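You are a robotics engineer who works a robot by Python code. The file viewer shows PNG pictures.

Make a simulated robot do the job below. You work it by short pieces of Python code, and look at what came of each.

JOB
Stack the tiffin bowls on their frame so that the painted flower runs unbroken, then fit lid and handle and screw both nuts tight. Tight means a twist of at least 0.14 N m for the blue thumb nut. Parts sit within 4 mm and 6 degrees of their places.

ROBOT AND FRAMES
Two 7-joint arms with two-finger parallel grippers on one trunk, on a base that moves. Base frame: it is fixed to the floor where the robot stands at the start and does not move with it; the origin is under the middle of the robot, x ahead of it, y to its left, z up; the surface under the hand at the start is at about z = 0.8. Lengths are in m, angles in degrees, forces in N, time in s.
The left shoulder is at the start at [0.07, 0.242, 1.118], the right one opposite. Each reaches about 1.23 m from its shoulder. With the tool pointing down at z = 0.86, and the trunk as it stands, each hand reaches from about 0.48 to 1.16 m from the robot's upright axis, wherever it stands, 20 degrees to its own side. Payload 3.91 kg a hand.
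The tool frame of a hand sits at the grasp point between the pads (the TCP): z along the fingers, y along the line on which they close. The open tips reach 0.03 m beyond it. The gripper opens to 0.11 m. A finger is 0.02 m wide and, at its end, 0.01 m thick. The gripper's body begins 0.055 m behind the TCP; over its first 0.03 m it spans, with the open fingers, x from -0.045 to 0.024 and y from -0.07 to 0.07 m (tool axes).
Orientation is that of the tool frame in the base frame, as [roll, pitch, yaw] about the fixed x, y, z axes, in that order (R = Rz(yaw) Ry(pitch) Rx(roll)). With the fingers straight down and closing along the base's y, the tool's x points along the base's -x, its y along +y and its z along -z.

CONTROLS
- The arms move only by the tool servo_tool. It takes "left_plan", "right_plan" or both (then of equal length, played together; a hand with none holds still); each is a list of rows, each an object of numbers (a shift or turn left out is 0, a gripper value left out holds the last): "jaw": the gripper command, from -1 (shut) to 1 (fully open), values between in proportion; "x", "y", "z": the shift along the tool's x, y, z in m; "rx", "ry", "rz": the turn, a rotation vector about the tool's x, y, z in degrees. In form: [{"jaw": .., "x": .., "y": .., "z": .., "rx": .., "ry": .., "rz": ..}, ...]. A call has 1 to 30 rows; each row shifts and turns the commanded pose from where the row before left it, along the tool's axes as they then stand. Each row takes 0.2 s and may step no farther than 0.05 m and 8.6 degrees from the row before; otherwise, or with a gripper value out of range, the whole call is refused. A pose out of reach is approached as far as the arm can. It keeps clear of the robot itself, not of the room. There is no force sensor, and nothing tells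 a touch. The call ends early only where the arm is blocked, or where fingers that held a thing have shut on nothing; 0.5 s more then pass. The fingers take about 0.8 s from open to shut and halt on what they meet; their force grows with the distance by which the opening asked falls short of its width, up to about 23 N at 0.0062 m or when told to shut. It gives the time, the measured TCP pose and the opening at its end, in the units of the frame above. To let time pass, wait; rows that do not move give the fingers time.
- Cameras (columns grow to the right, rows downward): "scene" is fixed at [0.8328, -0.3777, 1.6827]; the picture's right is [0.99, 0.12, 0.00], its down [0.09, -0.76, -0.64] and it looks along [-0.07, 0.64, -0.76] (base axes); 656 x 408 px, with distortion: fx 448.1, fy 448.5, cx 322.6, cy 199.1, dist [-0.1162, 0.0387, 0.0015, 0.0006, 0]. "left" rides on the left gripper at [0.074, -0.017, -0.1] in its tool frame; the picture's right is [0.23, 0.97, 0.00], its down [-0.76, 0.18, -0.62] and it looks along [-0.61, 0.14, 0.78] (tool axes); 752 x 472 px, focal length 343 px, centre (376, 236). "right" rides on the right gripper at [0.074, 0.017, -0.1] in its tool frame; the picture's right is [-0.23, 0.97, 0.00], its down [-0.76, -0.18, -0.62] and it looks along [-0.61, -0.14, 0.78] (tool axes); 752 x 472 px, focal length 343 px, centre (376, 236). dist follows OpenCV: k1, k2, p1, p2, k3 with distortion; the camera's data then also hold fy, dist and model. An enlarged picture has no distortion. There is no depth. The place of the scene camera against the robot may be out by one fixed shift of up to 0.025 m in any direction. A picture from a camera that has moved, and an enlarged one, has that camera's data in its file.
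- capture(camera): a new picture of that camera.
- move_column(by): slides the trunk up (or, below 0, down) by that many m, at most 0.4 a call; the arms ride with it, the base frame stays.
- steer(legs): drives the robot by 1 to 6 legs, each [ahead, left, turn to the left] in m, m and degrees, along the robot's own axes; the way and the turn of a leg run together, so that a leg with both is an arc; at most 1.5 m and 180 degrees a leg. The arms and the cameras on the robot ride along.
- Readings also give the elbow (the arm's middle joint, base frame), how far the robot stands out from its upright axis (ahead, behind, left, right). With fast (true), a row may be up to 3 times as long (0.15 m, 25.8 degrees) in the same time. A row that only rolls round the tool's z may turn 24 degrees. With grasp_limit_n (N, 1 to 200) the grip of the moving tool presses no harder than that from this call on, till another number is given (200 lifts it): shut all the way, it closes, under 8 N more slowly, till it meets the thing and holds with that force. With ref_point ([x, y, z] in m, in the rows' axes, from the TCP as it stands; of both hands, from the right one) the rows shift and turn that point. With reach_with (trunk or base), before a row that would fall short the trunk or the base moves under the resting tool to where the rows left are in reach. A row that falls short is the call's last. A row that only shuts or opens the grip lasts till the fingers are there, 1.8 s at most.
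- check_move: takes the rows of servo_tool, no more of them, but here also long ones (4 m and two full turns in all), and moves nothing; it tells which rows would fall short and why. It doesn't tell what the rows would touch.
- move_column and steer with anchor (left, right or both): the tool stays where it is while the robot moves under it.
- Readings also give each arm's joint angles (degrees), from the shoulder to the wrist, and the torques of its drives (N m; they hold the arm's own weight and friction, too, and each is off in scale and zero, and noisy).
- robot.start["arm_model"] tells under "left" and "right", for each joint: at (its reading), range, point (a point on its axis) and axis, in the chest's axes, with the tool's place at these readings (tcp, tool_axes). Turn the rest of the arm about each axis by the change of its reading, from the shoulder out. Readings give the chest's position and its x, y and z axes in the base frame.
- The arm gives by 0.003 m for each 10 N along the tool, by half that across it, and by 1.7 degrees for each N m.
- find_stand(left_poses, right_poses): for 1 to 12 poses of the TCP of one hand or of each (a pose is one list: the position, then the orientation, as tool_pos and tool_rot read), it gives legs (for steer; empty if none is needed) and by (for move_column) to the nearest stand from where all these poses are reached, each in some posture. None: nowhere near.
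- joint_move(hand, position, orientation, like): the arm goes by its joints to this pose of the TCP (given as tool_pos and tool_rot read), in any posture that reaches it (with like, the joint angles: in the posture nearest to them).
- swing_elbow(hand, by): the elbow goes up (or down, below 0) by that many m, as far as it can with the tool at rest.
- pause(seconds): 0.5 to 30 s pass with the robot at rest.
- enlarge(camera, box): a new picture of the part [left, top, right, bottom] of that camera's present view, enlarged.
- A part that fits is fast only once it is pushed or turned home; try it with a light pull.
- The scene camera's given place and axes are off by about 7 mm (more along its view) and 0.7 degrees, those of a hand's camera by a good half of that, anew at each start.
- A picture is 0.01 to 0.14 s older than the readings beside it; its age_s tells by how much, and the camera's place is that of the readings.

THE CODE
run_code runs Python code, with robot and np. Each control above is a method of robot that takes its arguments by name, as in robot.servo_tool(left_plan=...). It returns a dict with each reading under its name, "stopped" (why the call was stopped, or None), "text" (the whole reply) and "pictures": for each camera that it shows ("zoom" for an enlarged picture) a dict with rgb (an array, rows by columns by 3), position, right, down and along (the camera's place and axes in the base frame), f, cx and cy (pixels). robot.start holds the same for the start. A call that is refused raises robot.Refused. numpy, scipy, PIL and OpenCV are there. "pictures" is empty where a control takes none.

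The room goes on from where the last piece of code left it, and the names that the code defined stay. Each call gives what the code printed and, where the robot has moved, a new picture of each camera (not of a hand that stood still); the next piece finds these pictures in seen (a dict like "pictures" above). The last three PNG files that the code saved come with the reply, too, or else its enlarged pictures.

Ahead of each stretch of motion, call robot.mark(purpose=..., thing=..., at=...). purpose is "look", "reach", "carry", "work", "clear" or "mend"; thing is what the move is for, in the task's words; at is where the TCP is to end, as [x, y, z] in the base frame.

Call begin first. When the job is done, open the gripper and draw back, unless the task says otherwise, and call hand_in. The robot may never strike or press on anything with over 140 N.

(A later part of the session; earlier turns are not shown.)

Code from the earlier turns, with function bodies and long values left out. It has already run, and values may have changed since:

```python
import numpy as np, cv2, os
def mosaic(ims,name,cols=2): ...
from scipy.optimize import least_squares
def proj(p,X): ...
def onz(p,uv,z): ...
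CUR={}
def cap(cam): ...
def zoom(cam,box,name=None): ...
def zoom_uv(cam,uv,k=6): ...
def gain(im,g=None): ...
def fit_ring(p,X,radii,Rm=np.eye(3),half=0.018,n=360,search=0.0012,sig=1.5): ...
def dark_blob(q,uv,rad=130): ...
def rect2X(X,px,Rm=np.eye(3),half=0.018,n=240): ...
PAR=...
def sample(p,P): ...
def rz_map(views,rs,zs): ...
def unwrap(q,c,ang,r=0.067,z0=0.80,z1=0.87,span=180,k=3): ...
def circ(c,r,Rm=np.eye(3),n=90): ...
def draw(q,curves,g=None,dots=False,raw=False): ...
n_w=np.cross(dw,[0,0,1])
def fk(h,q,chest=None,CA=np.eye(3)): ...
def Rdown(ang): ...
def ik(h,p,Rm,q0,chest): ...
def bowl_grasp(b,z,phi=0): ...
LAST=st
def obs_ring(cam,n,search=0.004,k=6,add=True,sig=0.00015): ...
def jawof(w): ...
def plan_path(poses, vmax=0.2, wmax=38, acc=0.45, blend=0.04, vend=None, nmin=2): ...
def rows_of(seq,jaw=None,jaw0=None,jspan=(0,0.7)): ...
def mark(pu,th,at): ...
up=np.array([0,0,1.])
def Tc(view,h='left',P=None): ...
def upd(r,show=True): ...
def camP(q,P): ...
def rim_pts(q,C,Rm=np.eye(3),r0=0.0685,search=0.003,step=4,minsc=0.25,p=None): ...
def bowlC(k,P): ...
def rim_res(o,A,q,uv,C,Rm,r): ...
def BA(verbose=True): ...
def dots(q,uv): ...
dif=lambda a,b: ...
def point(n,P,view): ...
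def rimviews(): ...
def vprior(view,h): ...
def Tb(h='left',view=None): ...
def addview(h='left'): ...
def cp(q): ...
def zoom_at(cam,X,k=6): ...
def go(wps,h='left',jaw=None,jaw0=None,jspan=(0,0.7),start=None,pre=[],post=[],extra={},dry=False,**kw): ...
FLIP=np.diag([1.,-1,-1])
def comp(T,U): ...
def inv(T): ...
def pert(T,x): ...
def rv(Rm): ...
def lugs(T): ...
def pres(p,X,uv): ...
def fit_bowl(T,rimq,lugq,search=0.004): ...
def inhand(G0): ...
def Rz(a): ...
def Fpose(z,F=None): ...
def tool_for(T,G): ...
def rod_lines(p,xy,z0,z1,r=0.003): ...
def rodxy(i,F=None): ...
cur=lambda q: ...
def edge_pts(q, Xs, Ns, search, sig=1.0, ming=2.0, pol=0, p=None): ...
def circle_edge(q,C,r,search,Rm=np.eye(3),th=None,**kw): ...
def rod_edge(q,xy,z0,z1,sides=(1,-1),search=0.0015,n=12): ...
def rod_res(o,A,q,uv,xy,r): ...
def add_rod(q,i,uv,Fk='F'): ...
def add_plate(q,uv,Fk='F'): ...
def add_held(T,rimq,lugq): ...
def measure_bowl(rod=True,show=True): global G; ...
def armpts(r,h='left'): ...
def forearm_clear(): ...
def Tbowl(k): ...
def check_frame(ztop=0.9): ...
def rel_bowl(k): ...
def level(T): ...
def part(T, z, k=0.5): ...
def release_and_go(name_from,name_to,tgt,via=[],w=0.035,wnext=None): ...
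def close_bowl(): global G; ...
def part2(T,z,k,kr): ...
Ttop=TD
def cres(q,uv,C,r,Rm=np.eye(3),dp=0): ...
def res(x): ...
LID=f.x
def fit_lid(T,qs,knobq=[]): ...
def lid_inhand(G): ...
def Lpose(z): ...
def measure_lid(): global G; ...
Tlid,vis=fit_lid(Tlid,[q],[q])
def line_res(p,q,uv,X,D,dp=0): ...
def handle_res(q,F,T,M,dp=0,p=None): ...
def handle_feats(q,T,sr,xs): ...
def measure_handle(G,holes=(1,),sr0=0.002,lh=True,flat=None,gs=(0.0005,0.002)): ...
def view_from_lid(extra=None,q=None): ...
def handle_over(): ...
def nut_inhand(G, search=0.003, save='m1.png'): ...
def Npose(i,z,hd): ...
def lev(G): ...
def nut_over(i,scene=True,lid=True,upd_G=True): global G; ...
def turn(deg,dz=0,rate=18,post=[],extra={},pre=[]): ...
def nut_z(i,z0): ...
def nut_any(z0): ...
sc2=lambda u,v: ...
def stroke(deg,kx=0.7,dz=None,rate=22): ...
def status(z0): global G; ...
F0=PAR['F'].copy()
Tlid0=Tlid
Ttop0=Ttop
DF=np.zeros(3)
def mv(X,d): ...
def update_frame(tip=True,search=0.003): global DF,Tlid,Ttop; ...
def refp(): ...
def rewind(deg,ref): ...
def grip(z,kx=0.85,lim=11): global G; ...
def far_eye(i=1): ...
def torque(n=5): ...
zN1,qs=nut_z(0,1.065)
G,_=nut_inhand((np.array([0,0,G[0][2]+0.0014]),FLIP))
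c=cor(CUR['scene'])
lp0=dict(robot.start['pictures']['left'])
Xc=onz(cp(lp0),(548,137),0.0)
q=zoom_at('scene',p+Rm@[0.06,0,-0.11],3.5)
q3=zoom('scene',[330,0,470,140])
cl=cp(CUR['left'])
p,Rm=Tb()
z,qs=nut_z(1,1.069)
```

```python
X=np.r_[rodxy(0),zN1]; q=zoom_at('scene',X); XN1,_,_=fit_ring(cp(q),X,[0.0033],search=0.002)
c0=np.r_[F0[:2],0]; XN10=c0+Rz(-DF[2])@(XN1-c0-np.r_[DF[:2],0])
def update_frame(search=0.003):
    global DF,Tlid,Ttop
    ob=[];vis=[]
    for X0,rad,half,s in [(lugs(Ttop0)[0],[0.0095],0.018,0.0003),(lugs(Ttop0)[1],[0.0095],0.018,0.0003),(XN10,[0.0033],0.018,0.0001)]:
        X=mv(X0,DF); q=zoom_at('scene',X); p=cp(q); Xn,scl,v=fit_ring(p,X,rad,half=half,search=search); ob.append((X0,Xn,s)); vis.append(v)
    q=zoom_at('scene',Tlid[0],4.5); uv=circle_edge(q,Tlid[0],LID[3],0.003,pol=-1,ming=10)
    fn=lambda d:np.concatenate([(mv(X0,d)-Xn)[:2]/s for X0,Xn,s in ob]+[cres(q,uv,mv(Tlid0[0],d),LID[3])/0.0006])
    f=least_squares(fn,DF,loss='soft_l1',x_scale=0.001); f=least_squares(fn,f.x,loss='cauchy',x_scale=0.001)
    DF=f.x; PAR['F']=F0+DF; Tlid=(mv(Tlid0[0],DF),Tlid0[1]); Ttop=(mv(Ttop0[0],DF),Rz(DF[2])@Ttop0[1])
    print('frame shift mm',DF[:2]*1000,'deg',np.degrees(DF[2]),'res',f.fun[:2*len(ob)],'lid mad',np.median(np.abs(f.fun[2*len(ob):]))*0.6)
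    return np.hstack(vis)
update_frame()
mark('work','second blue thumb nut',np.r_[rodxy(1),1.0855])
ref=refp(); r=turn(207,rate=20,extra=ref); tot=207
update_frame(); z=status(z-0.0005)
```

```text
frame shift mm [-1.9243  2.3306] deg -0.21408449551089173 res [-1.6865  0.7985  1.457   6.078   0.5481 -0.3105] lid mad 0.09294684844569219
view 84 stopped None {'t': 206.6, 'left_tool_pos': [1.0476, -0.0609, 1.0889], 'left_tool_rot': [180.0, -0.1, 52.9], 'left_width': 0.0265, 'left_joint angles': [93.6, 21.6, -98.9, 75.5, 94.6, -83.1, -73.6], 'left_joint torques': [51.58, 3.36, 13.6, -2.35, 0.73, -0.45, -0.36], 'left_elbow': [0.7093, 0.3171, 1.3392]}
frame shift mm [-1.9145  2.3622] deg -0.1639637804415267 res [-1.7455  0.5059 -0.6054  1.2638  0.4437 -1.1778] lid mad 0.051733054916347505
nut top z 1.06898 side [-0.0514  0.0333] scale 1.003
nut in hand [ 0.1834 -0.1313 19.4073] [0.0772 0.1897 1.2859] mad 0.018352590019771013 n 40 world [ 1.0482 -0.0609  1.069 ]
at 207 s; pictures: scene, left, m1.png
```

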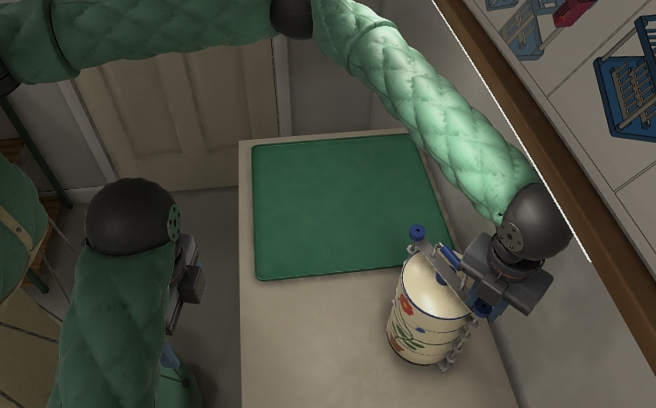

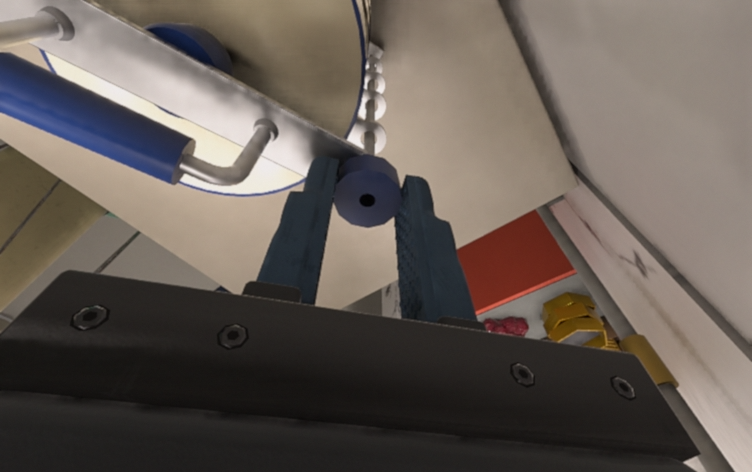

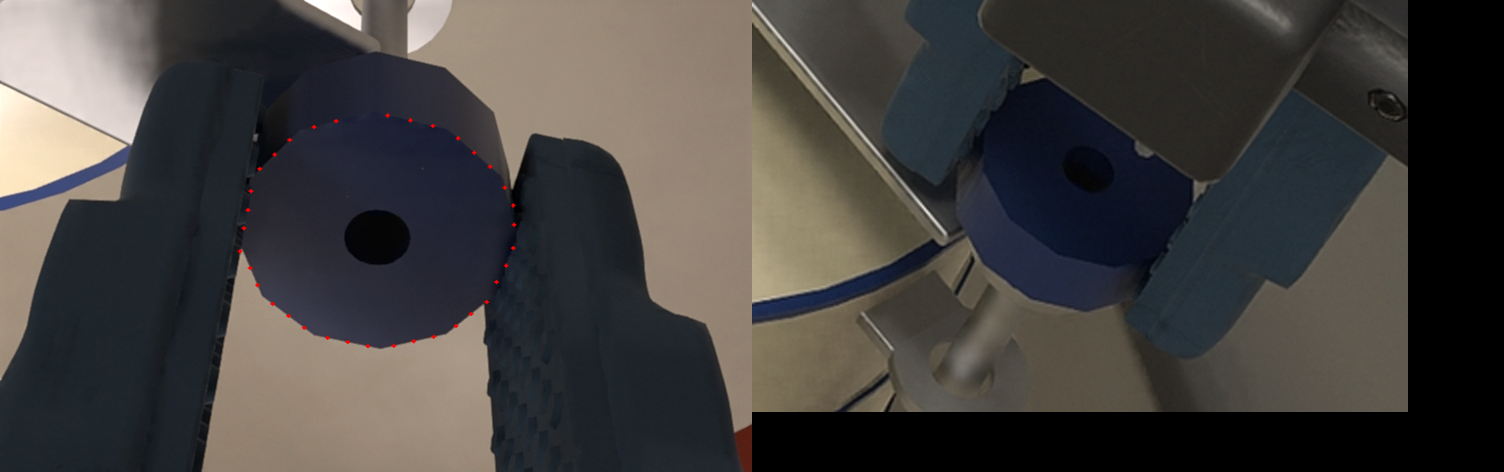

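```python
def cycle(deg,dz0=0):
    global G,z,tot,ref
    r=turn(-239,rate=23,pre=[{'jaw':jawof(0.037),'z':dz0}],extra=ref)
    if r['stopped']: return False
    G,im=nut_any(z)
    if np.abs(G[0][:2]).max()>0.004 or not 0.017<G[0][2]<0.023: print('odd pose'); return False
    grip(z); ref=refp(); a0=rv(G[1]@FLIP)[2]; d0=DF[2]
    r=turn(deg,dz=deg/360*0.001,rate=22,extra=ref); tot+=deg
    update_frame(); z=status(z-deg/360*0.001); sl=(rv(G[1]@FLIP)[2]-a0+15)%30-15
    print('== total',tot,'slip',round(sl,2),'j7',r['left_joint torques'][6],'z',z)
    return not(r['stopped'] or abs(sl)>2 or abs(DF[2]-d0)>0.025 or abs(r['left_joint torques'][6]+0.32)>0.22)
ok=cycle(239,dz0=-0.001)
if ok: ok=cycle(239)
```

```text
view 85 stopped None {'t': 209.8, 'left_tool_pos': [1.0472, -0.0606, 1.0885], 'left_tool_rot': [179.9, 0.2, -67.7], 'left_width': 0.0376, 'left_joint angles': [98.6, 20.4, -107.7, 75.4, 101.3, -77.9, 165.0], 'left_joint torques': [56.3, 1.93, 16.85, -5.27, 0.21, -0.12, -0.29], 'left_elbow': [0.7063, 0.308, 1.3833]}
nut in hand [ 0.714  -0.4977 19.4063] [0.0729 0.2572 0.7098] mad 0.00943139443000153 n 41 world [ 1.0489 -0.0608  1.0688]
view 86 stopped None {'t': 211.4, 'left_tool_pos': [1.0479, -0.0622, 1.0879], 'left_tool_rot': [-179.8, 0.3, -68.1], 'left_width': 0.0266, 'left_joint angles': [98.6, 20.2, -107.6, 75.3, 101.1, -78.1, 164.6], 'left_joint torques': [54.4, 2.15, 15.45, -5.75, 0.34, -0.09, -0.33], 'left_elbow': [0.7066, 0.3029, 1.3833]}
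nut in hand [-0.5306 -0.137  19.8863] [-0.0442  0.4162  0.1512] mad 0.013638373350034759 n 41 world [ 1.0478 -0.0611  1.0681]
view 87 stopped None {'t': 214.4, 'left_tool_pos': [1.0488, -0.0605, 1.0875], 'left_tool_rot': [179.9, -0.3, 53.1], 'left_width': 0.0265, 'left_joint angles': [93.2, 21.7, -98.9, 75.6, 94.2, -82.9, -73.4], 'left_joint torques': [55.3, 2.96, 15.91, -1.82, 0.66, -0.6, -0.16], 'left_elbow': [0.7109, 0.3168, 1.3448]}
frame shift mm [-1.9755  2.1103] deg -0.4102023884523192 res [-1.3904  0.882   1.954   5.2611  0.7386 -0.4424] lid mad 0.07069357282182831
nut top z 1.06879 side [ 0.0862 -0.056 ] scale 0.998
nut in hand [-0.3799 -0.1276 19.7015] [0.0914 0.0448 0.1497] mad 0.015241082584535602 n 41 world [ 1.049 -0.061  1.069]
== total 446 slip -0.0 j7 -0.16 z 1.0687938967192347
view 88 stopped None {'t': 217.8, 'left_tool_pos': [1.0474, -0.0617, 1.0861], 'left_tool_rot': [180.0, 0.5, -67.8], 'left_width': 0.0367, 'left_joint angles': [98.4, 20.4, -107.5, 75.4, 101.0, -78.1, 165.1], 'left_joint torques': [56.38, 2.45, 14.98, -5.33, 0.2, -0.02, -0.4], 'left_elbow': [0.7085, 0.3044, 1.3833]}
nut in hand [ 0.4314 -0.3116 18.9374] [-0.0893  0.4435 -0.4802] mad 0.008970279017722625 n 41 world [ 1.048  -0.0617  1.0679]
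view 89 stopped None {'t': 219.3, 'left_tool_pos': [1.0479, -0.062, 1.088], 'left_tool_rot': [-179.9, 0.2, -67.8], 'left_width': 0.0268, 'left_joint angles': [98.4, 20.4, -107.4, 75.4, 100.9, -78.0, 165.1], 'left_joint torques': [56.49, 1.37, 16.29, -6.89, 0.33, -0.16, -0.52], 'left_elbow': [0.7103, 0.3059, 1.383]}
nut in hand [ 0.3053 -0.1139 19.3394] [-0.0125  0.5519 -0.4597] mad 0.01589839745931923 n 41 world [ 1.0485 -0.0618  1.0685]
view 90 stopped None {'t': 222.2, 'left_tool_pos': [1.0477, -0.0616, 1.0881], 'left_tool_rot': [-179.9, -0.3, 52.9], 'left_width': 0.0267, 'left_joint angles': [93.1, 21.5, -98.6, 75.5, 93.9, -83.4, -73.4], 'left_joint torques': [56.74, 3.49, 17.13, -4.08, 0.48, -0.21, -0.27], 'left_elbow': [0.7073, 0.3136, 1.3413]}
frame shift mm [-1.8689  1.4321] deg 0.02421339452342123 res [-1.2141  0.1618 -0.9064  0.9802  0.3927 -0.4208] lid mad 0.05907283386891865
nut top z 1.06787 side [ 0.0178 -0.0116] scale 0.991
nut in hand [ 0.49   -0.1535 19.3156] [-0.184   0.042  -0.7417] mad 0.022803941129636084 n 41 world [ 1.0484 -0.0615  1.0683]
== total 685 slip -0.28 j7 -0.27 z 1.067872671418063
at 222 s; pictures: scene, m1.png
```

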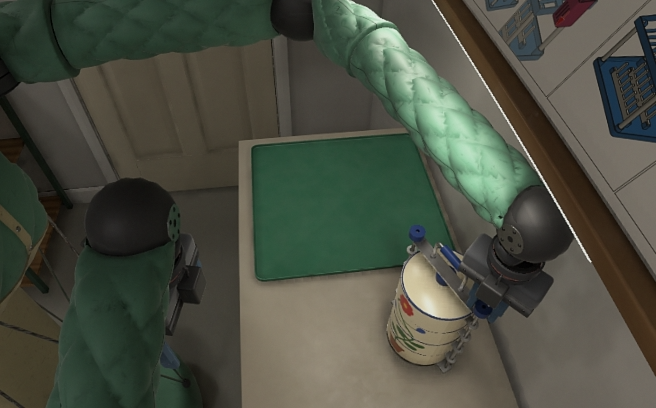

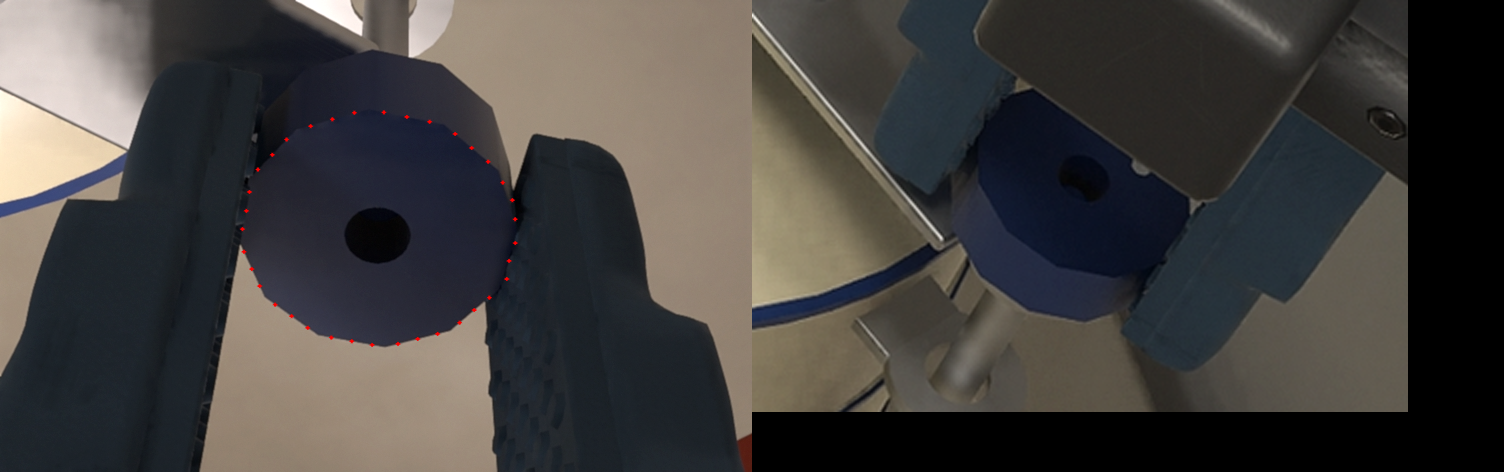

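```python
for i in range(3):
    ok=cycle(239)
    if not ok: break
```

```text
view 91 stopped None {'t': 225.9, 'left_tool_pos': [1.0486, -0.0611, 1.0874], 'left_tool_rot': [179.8, 0.3, -67.7], 'left_width': 0.0369, 'left_joint angles': [98.4, 20.3, -107.4, 75.1, 101.1, -78.1, 164.9], 'left_joint torques': [56.83, 1.33, 16.49, -6.11, 0.41, -0.13, -0.45], 'left_elbow': [0.7074, 0.3055, 1.3837]}
nut in hand [ 0.4762  0.4204 20.0795] [ 0.1644  0.1951 -1.3418] mad 0.010107959082961138 n 41 world [ 1.0486 -0.0616  1.0675]
view 92 stopped None {'t': 227.2, 'left_tool_pos': [1.0483, -0.0612, 1.0872], 'left_tool_rot': [-179.8, 0.5, -68.2], 'left_width': 0.0266, 'left_joint angles': [98.4, 20.4, -107.5, 75.5, 100.7, -78.0, 164.8], 'left_joint torques': [55.71, 2.46, 15.9, -4.5, 0.72, -0.18, -0.36], 'left_elbow': [0.7078, 0.3046, 1.3813]}
nut in hand [ 0.8489 -0.1788 19.092 ] [-0.2374  0.9048 -1.7312] mad 0.01624698557820686 n 41 world [ 1.049  -0.0624  1.0681]
view 93 stopped None {'t': 230.2, 'left_tool_pos': [1.0491, -0.0625, 1.0878], 'left_tool_rot': [-179.5, 0.0, 52.7], 'left_width': 0.0265, 'left_joint angles': [92.9, 21.3, -98.4, 75.1, 94.2, -83.6, -73.7], 'left_joint torques': [58.62, 0.73, 18.63, -3.9, 0.38, 0.33, -0.22], 'left_elbow': [0.7109, 0.3145, 1.341]}
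frame shift mm [-1.7302  1.2402] deg -0.1595447066006045 res [-1.2111  0.2334 -1.0061  0.8413  0.3731 -0.4387] lid mad 0.048818927973384725
nut top z 1.06721 side [ 0.1074 -0.07  ] scale 0.996
nut in hand [ 0.7495 -0.189  19.5447] [-0.327   0.1095 -1.4981] mad 0.017762947626940445 n 41 world [ 1.0492 -0.0621  1.0678]
== total 924 slip 0.23 j7 -0.22 z 1.067210406051037
view 94 stopped None {'t': 233.8, 'left_tool_pos': [1.0488, -0.0628, 1.088], 'left_tool_rot': [179.7, 0.0, -67.9], 'left_width': 0.0367, 'left_joint angles': [98.0, 20.5, -106.8, 75.3, 100.8, -78.2, 164.8], 'left_joint torques': [55.76, 2.42, 16.52, -4.72, 0.26, -0.11, -0.29], 'left_elbow': [0.7093, 0.3069, 1.3819]}
nut in hand [ 0.3224 -0.4206 20.4761] [ 0.3264  0.0111 -1.9612] mad 0.007049461899786072 n 41 world [ 1.0492 -0.062   1.0669]
view 95 stopped None {'t': 235.2, 'left_tool_pos': [1.0492, -0.063, 1.0879], 'left_tool_rot': [-180.0, 0.2, -68.0], 'left_width': 0.0268, 'left_joint angles': [98.0, 20.4, -106.9, 75.3, 100.6, -78.3, 164.9], 'left_joint torques': [56.86, 2.2, 17.25, -5.22, 0.34, -0.12, -0.16], 'left_elbow': [0.71, 0.3053, 1.3797]}
nut in hand [ 0.0139 -0.1297 20.4697] [ 0.0879  0.0997 -2.022 ] mad 0.011668669215261426 n 40 world [ 1.0491 -0.0625  1.0673]
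view 96 stopped None {'t': 238.2, 'left_tool_pos': [1.0482, -0.0627, 1.0855], 'left_tool_rot': [-180.0, 0.0, 52.8], 'left_width': 0.0267, 'left_joint angles': [92.9, 21.6, -98.4, 75.5, 94.0, -83.2, -73.5], 'left_joint torques': [53.89, 2.49, 15.15, -2.49, 0.73, -0.58, -0.17], 'left_elbow': [0.7066, 0.316, 1.3383]}
frame shift mm [-1.8388  1.1905] deg -0.10513924730002151 res [-1.3874  0.4592  2.1855  6.0044  0.2992 -0.0655] lid mad 0.07818771546111436
nut top z 1.0666 side [-0.0124  0.008 ] scale 0.991
nut in hand [ 0.19   -0.1351 20.3394] [ 0.0982  0.1652 -1.5897] mad 0.013269135026135886 n 41 world [ 1.0483 -0.0625  1.0657]
== total 1163 slip 0.43 j7 -0.17 z 1.066599636444066
view 97 stopped None {'t': 241.9, 'left_tool_pos': [1.0483, -0.063, 1.085], 'left_tool_rot': [179.8, 0.5, -68.0], 'left_width': 0.0368, 'left_joint angles': [98.0, 20.3, -106.9, 75.0, 100.7, -78.5, 164.7], 'left_joint torques': [55.72, 1.53, 15.81, -5.14, 0.27, -0.1, -0.42], 'left_elbow': [0.7102, 0.3033, 1.3798]}
nut in hand [-0.0764 -0.2373 20.1376] [ 0.1313  0.4352 -2.453 ] mad 0.009748642972430901 n 41 world [ 1.049  -0.0627  1.0652]
view 98 stopped None {'t': 243.3, 'left_tool_pos': [1.0483, -0.0624, 1.0859], 'left_tool_rot': [-179.9, 0.2, -68.1], 'left_width': 0.0266, 'left_joint angles': [98.0, 20.4, -106.8, 75.3, 100.4, -78.3, 164.8], 'left_joint torques': [53.62, 2.19, 15.3, -6.21, 0.26, 0.12, -0.36], 'left_elbow': [0.7105, 0.3041, 1.3791]}
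nut in hand [ 0.562  -0.1192 21.0042] [-0.1954  0.0927 -2.5831] mad 0.015947689007692403 n 40 world [ 1.0491 -0.0621  1.0653]
view 99 stopped None {'t': 246.3, 'left_tool_pos': [1.0481, -0.0632, 1.0851], 'left_tool_rot': [179.9, -0.1, 52.8], 'left_width': 0.0265, 'left_joint angles': [93.6, 21.5, -99.3, 75.4, 94.8, -82.7, -73.7], 'left_joint torques': [52.96, 2.02, 15.64, -2.1, 0.63, -0.2, 0.05], 'left_elbow': [0.709, 0.3146, 1.342]}
frame shift mm [-1.5908  1.1438] deg 0.09087549649719537 res [-1.6121  0.3027 -0.3978  1.0964  0.3719 -0.3762] lid mad 0.04948571932718305
nut top z 1.06554 side [-0.152   0.0992] scale 0.998
nut in hand [ 0.6582 -0.1317 20.8045] [-0.0579  0.0905 -2.185 ] mad 0.009745656673712175 n 41 world [ 1.0489 -0.0628  1.0646]
== total 1402 slip 0.4 j7 0.05 z 1.0655449400663786
at 246 s; pictures: scene, m1.png
```

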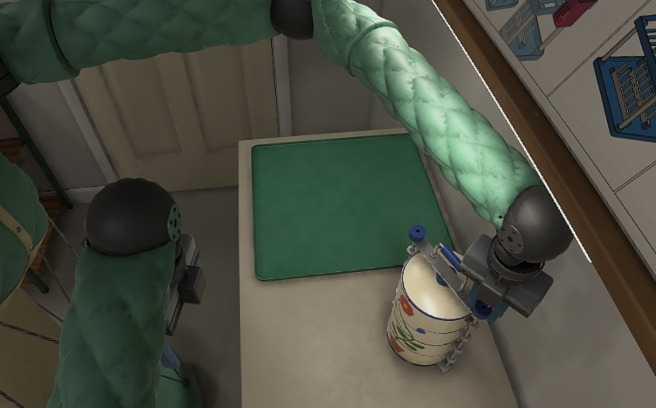

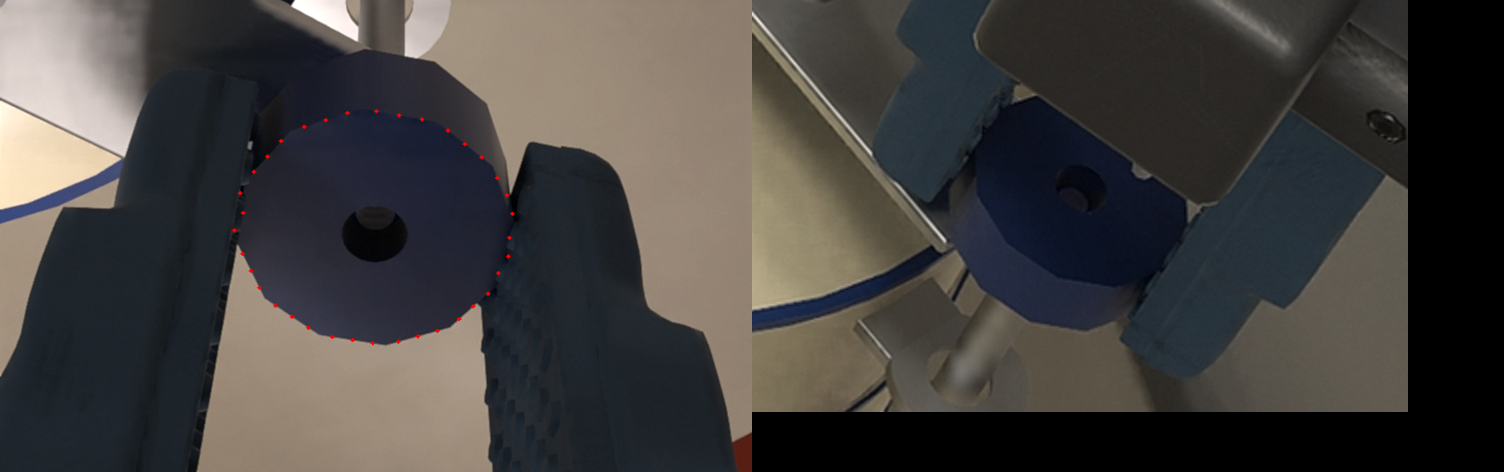

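```python
r=turn(-180,rate=23,pre=[{'jaw':jawof(0.037)}],extra=ref)
G,im=nut_any(z); grip(z); ref=refp(); a0=rv(G[1]@FLIP)[2]; d0=DF[2]; used=0
for stp in (50,25,25,25):
    r=turn(stp,dz=stp/360*0.001,rate=15,extra=ref); tot+=stp; used+=stp; z-=stp/360*0.001
    G,im=nut_any(z); v=update_frame()
    sl=(rv(G[1]@FLIP)[2]-a0-3)%30-27; print('== total',tot,'slip',round(sl,2),'j7',r['left_joint torques'][6])
    if r['stopped'] or abs(sl)>2 or abs(DF[2]-d0)>0.025: break
mosaic([im,v],'m1.png',2)
```

```text
view 100 stopped None {'t': 249.2, 'left_tool_pos': [1.0489, -0.0627, 1.0856], 'left_tool_rot': [179.8, 0.3, -126.9], 'left_width': 0.0368, 'left_joint angles': [96.7, 20.7, -104.7, 75.3, 98.7, -79.5, 106.4], 'left_joint torques': [52.41, 2.9, 17.31, -3.94, 0.01, -0.3, -0.34], 'left_elbow': [0.7116, 0.3068, 1.3686]}
nut in hand [ 0.2293 -0.2639 20.251 ] [ 0.1628  0.2423 -1.9864] mad 0.0056414737905532975 n 41 world [ 1.0494 -0.063   1.066 ]
view 101 stopped None {'t': 250.5, 'left_tool_pos': [1.0487, -0.0632, 1.0857], 'left_tool_rot': [179.7, 0.3, -127.2], 'left_width': 0.0266, 'left_joint angles': [96.6, 20.7, -104.5, 75.2, 98.7, -79.8, 105.9], 'left_joint torques': [55.81, 2.62, 15.57, -5.55, 0.1, -0.11, -0.42], 'left_elbow': [0.7124, 0.3101, 1.3649]}
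nut in hand [-0.3336 -0.0877 20.9598] [ 0.1889 -0.0136 -2.4746] mad 0.012349920309318377 n 41 world [ 1.0493 -0.0629  1.0653]
view 102 stopped None {'t': 252.2, 'left_tool_pos': [1.0488, -0.0626, 1.0856], 'left_tool_rot': [-180.0, 0.2, -177.1], 'left_width': 0.0268, 'left_joint angles': [95.1, 21.3, -102.0, 75.4, 96.7, -81.0, 56.3], 'left_joint torques': [54.06, 4.62, 14.9, -4.1, 0.28, -0.89, -0.45], 'left_elbow': [0.7081, 0.3136, 1.3571]}
nut in hand [ 0.7639 -0.174  20.1776] [0.1923 0.3543 8.1834] mad 0.019631412089217773 n 41 world [ 1.0492 -0.0624  1.066 ]
frame shift mm [-1.8992  1.3676] deg -0.06359254491712711 res [-1.6126  0.9095  2.2975  5.4009  0.6017 -0.4063] lid mad 0.079789619590806
== total 1452 slip -19.34 j7 -0.45
at 252 s; pictures: scene, left, m1.png
```

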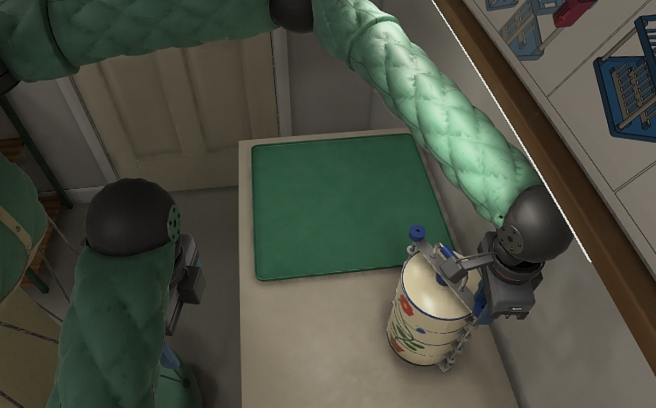

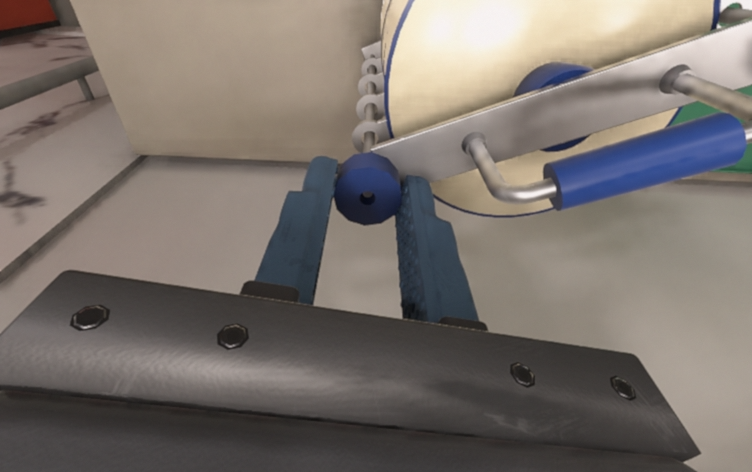

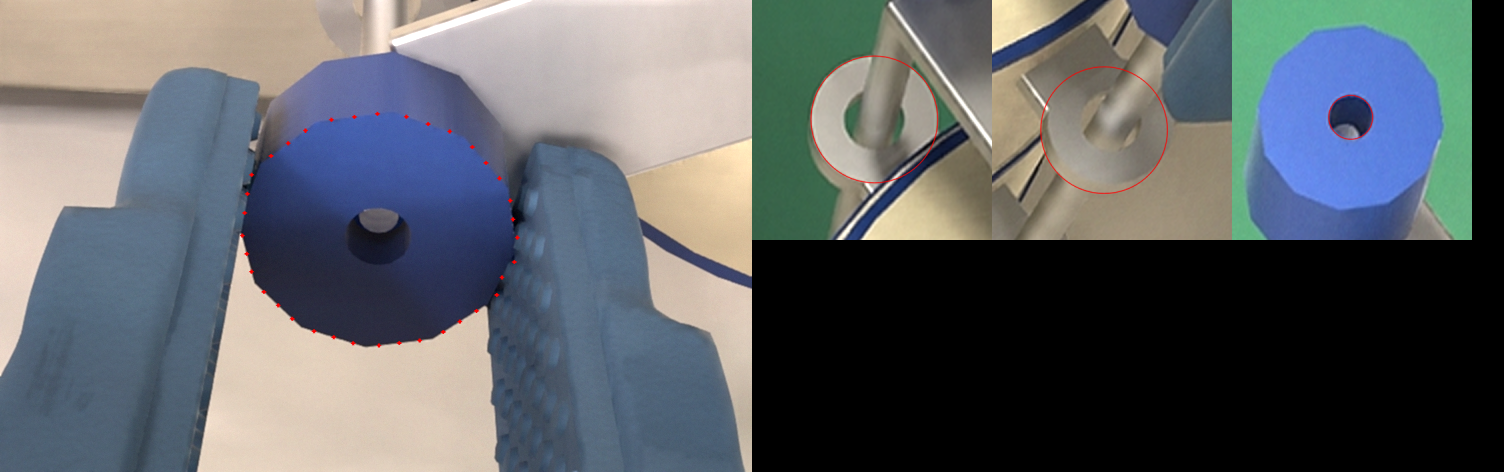

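```python
a1=rv(G[1]@FLIP)[2]; ref=refp(); y0=LAST['left_tool_rot'][2]
r=turn(22,rate=6,extra={**ref,'grasp_limit_n':200},pre=[{'jaw':-1},{}])
G,im=nut_any(z); v=update_frame(); print('hand',(r['left_tool_rot'][2]-y0+180)%360-180,'slip',(rv(G[1]@FLIP)[2]-a1-3)%30-27)
torque(5); mosaic([im,v],'m1.png',2)
```

```text
view 103 stopped None {'t': 254.1, 'left_tool_pos': [1.0482, -0.0631, 1.0853], 'left_tool_rot': [179.8, -0.1, 161.3], 'left_width': 0.0269, 'left_joint angles': [94.5, 21.1, -101.2, 75.2, 96.0, -81.7, 34.8], 'left_joint torques': [56.17, 2.28, 16.26, -3.29, 0.44, -0.48, -0.67], 'left_elbow': [0.7103, 0.3133, 1.3501]}
nut in hand [ 0.8987 -0.0949 20.3226] [ 0.3089 -0.0953 -6.4944] mad 0.012382460990363955 n 41 world [ 1.0485 -0.0624  1.0649]
frame shift mm [-1.7967  1.0381] deg -0.16955797611890952 res [-1.347   0.4136 -0.848   0.7147  0.3505 -0.5012] lid mad 0.06824056803895334
hand -21.600000000000023 slip -14.67786134012465
j7 [-0.67, -0.49, -0.59, -0.49, -0.52] twist 0.235
at 256 s; pictures: scene, left, m1.png
```

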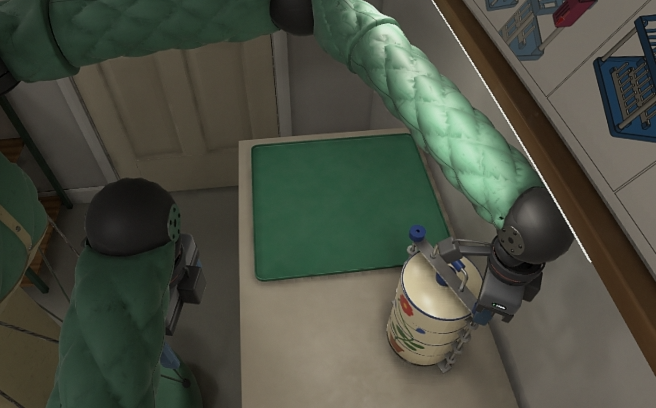

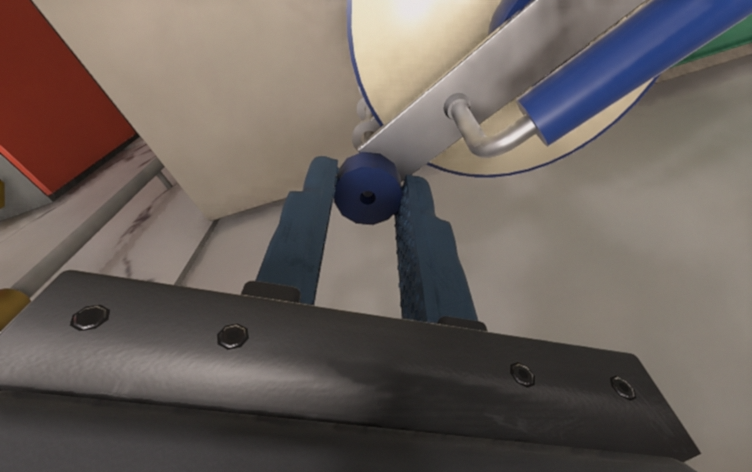

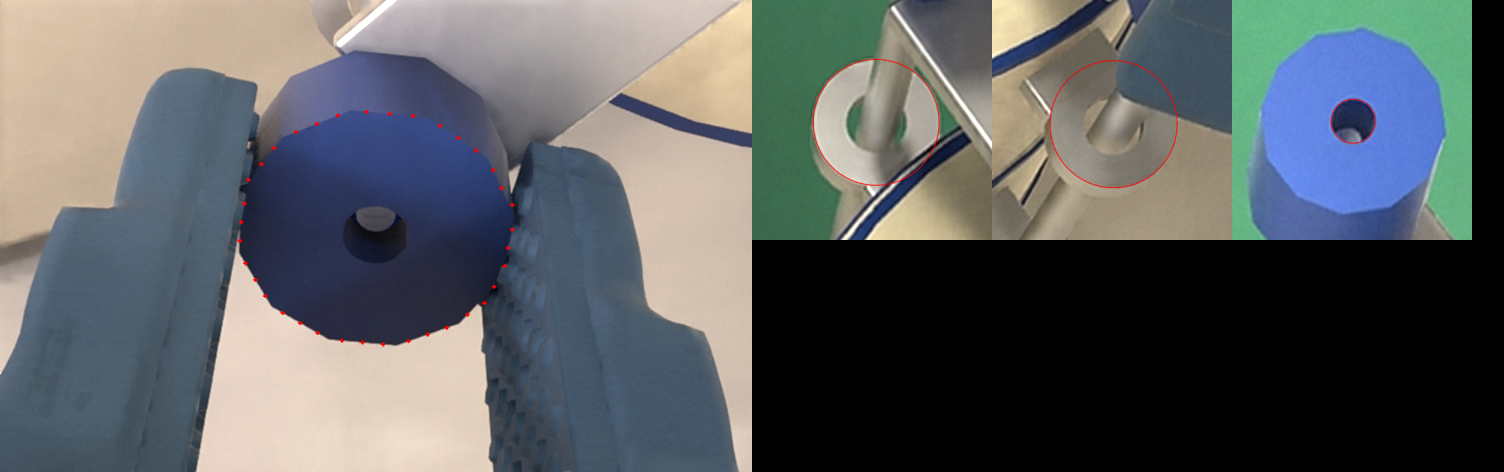

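```python
a1=rv(G[1]@FLIP)[2]; ref=refp(); y0=LAST['left_tool_rot'][2]
r=turn(20,rate=6,extra=ref)
G,im=nut_any(z); v=update_frame(); print('hand',(r['left_tool_rot'][2]-y0+180)%360-180,'slip',(rv(G[1]@FLIP)[2]-a1-3)%30-27)
torque(4); mosaic([im,v],'m1.png',2)
```

```text
view 104 stopped None {'t': 257.6, 'left_tool_pos': [1.0481, -0.0634, 1.086], 'left_tool_rot': [-179.9, -0.2, 140.9], 'left_width': 0.0264, 'left_joint angles': [94.8, 21.1, -101.4, 75.2, 96.5, -81.6, 14.3], 'left_joint torques': [56.76, 4.33, 16.34, -5.0, 0.01, -0.24, -0.26], 'left_elbow': [0.7103, 0.3133, 1.3501]}
nut in hand [ 0.9956 -0.0787 20.5584] [ 0.1416 -0.3919  3.5997] mad 0.013733610819946854 n 41 world [ 1.0474 -0.0631  1.0657]
frame shift mm [-2.2372  1.098 ] deg -0.6191690738545039 res [-1.3922  0.4328 -0.478   1.1652  0.4052 -0.5209] lid mad 0.0670347314374667
hand -20.400000000000006 slip -19.905849170455568
j7 [-0.26, -0.48, -0.45, -0.39] twist 0.078
at 259 s; pictures: scene, left, m1.png
```

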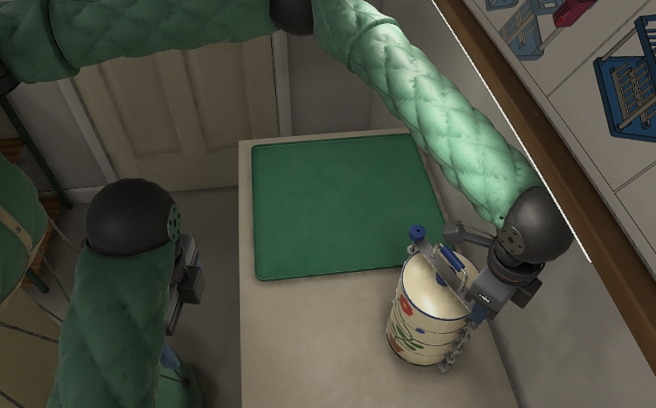

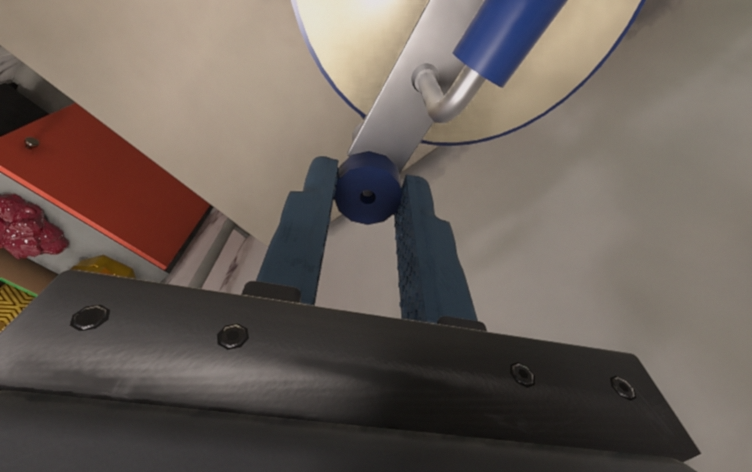

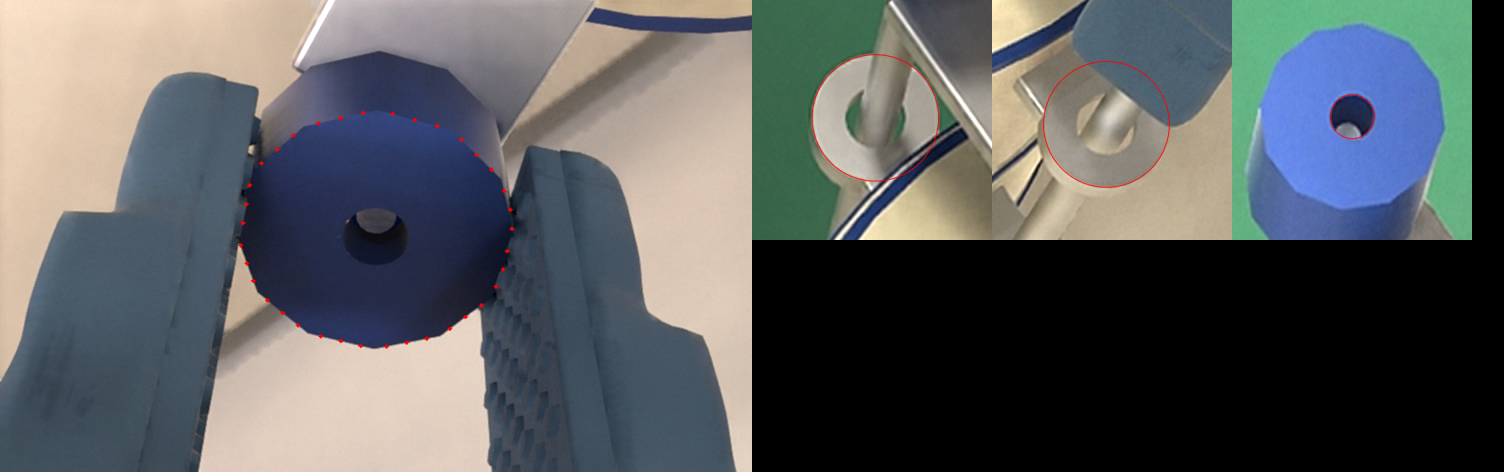

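```python
p,Rm=Tb(); end=np.array([0.81,0.03,1.16])
mark('clear','second blue thumb nut',end)
upd(robot.servo_tool(left_plan=[{'jaw':jawof(0.042)}]))
r=go([(p+0.04*up,Rm),(np.array([0.95,-0.09,1.145]),Rm),(end,Rm)],blend=[0.012,0.05],vmax=0.18,jaw=0.11,jaw0=0.042,jspan=(0.6,0.95))
v=update_frame()
zN1b,q1=nut_z(0,1.0655); zN2,q2=nut_z(1,1.0655)
q=zoom_at('scene',np.r_[PAR['F'][:2],0.97],2.7)
ql=zoom_at('scene',Tlid[0],4.5); Tl,vis=fit_lid(Tlid,[ql]); print('lid vs frame axis',(Tl[0]-np.r_[PAR['F'][:2],0])*1000,Tl[1][:,2])
mosaic([gain(q['rgb']),unwrap(q,PAR['F'],PAR['F'][2]+np.pi/2,r=0.0712,z0=0.81,z1=1.02,span=70),gain(q1['rgb']),gain(q2['rgb'])],'m1.png')
```

```text
view 105 stopped None {'t': 259.8, 'left_tool_pos': [1.049, -0.061, 1.0866], 'left_tool_rot': [-179.8, -0.2, 140.9], 'left_width': 0.0422, 'left_joint angles': [94.7, 21.2, -101.3, 75.1, 96.6, -81.7, 14.1], 'left_joint torques': [55.98, 2.08, 15.03, -3.71, 0.33, -0.13, -0.29], 'left_elbow': [0.7096, 0.3114, 1.3511]}
view 106 stopped None {'t': 263.1, 'left_tool_pos': [0.8067, 0.0284, 1.159], 'left_tool_rot': [179.8, -0.2, 140.9], 'left_width': 0.1099, 'left_joint angles': [102.1, 42.4, -100.2, 115.9, 96.6, -84.5, 33.4], 'left_joint torques': [41.65, -0.84, 15.86, -4.28, 0.53, -0.19, -0.18], 'left_elbow': [0.6124, 0.4892, 1.399]}
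est [0.8073 0.028  1.1586] err mm [-2.6523 -2.0204 -1.406 ] deg [ 0.2248 -0.1772 -0.0507]
frame shift mm [-2.2096  1.0276] deg -0.5549564226014039 res [-1.4923  0.374  -0.599   0.9552  0.3834 -0.5091] lid mad 0.062060775165045934
nut top z 1.0658 side [ 0.1722 -0.0438] scale 0.999
nut top z 1.06553 side [-0.0325  0.0211] scale 1.0
lid n [61] mad 0.05282179875436278 sd [ 0.1031  0.2509  0.4199  1.5872  1.6613 30.    ]
lid vs frame axis [   0.6559   -0.4765 1020.1062] [ 0.0001 -0.0012  1.    ]
at 263 s; pictures: scene, left, m1.png
```

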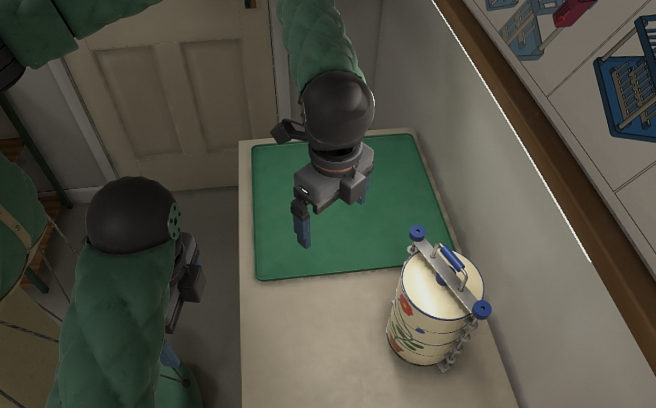

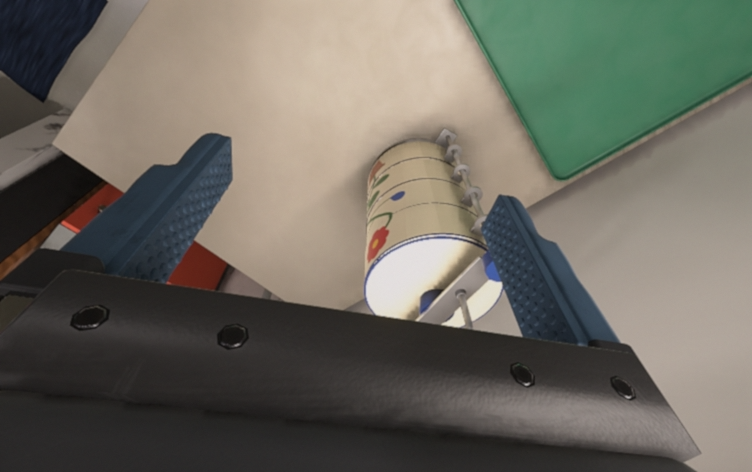

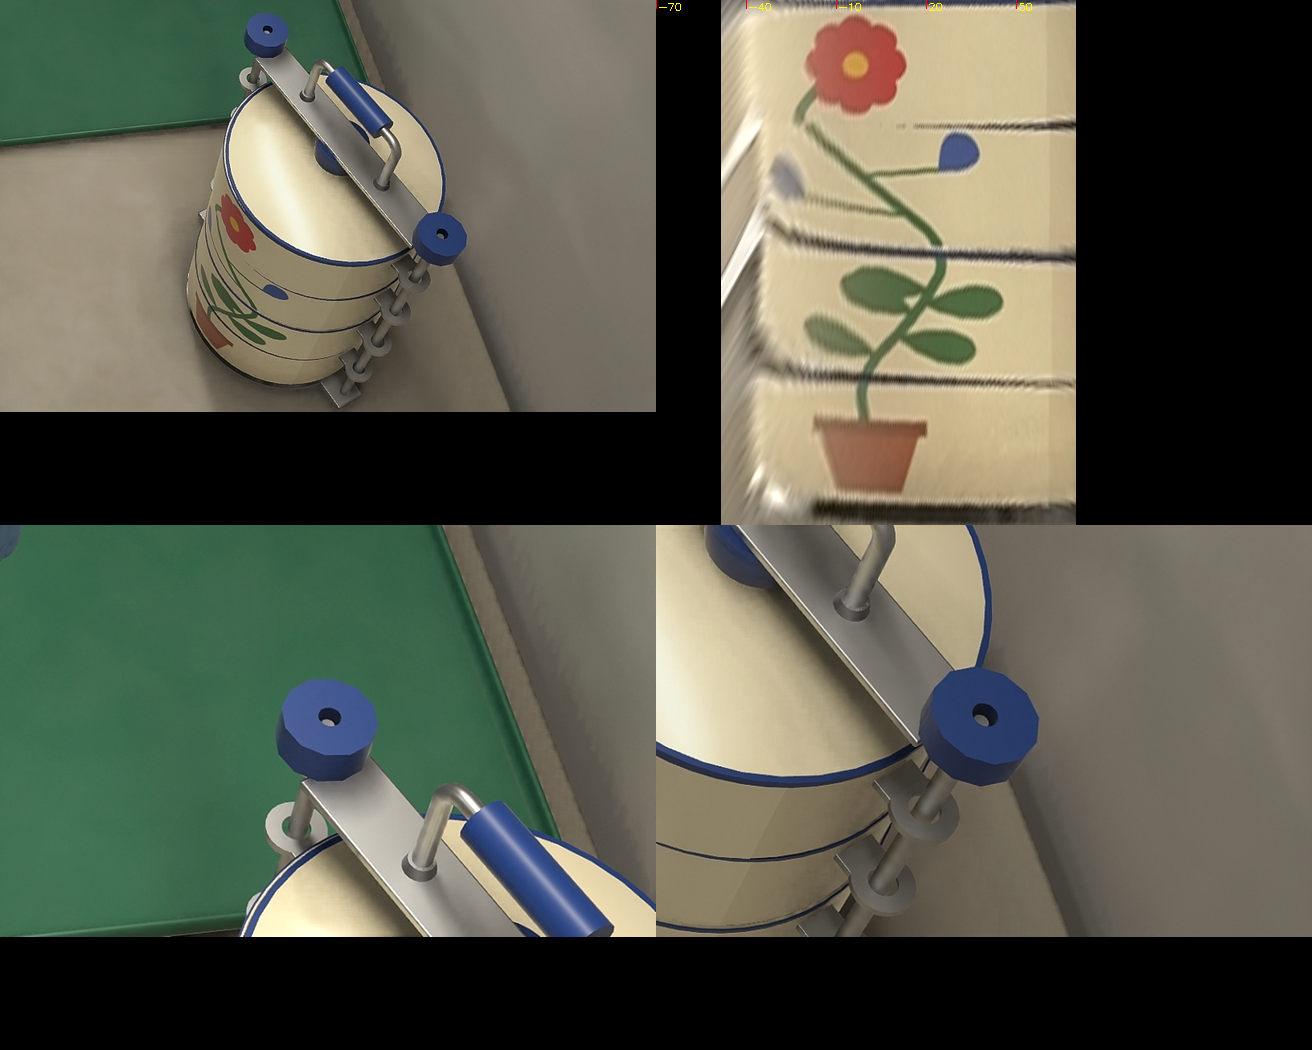

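```python
q=zoom('left',[320,120,560,330]); q2=zoom_at('left',np.r_[rodxy(0),1.055],6)
mosaic([np.ascontiguousarray(q['rgb'][::-1,::-1]),np.ascontiguousarray(q2['rgb'][::-1,::-1])],'m1.png')
```

```text
at 263 s; pictures: m1.png
```

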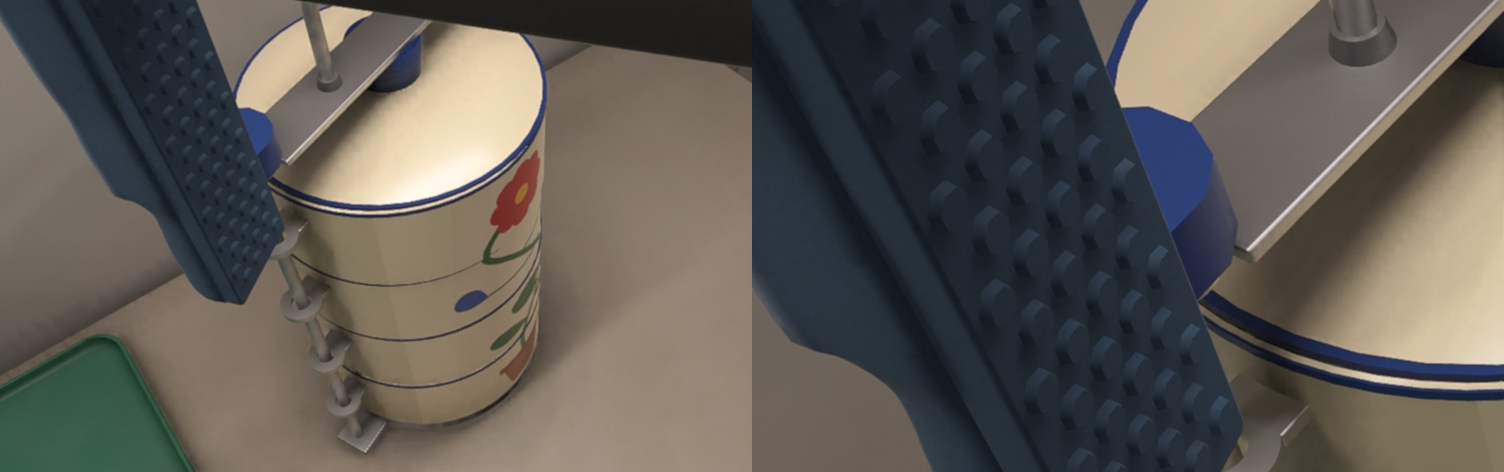

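Request:
hand_in()

```text
Handed in.
```

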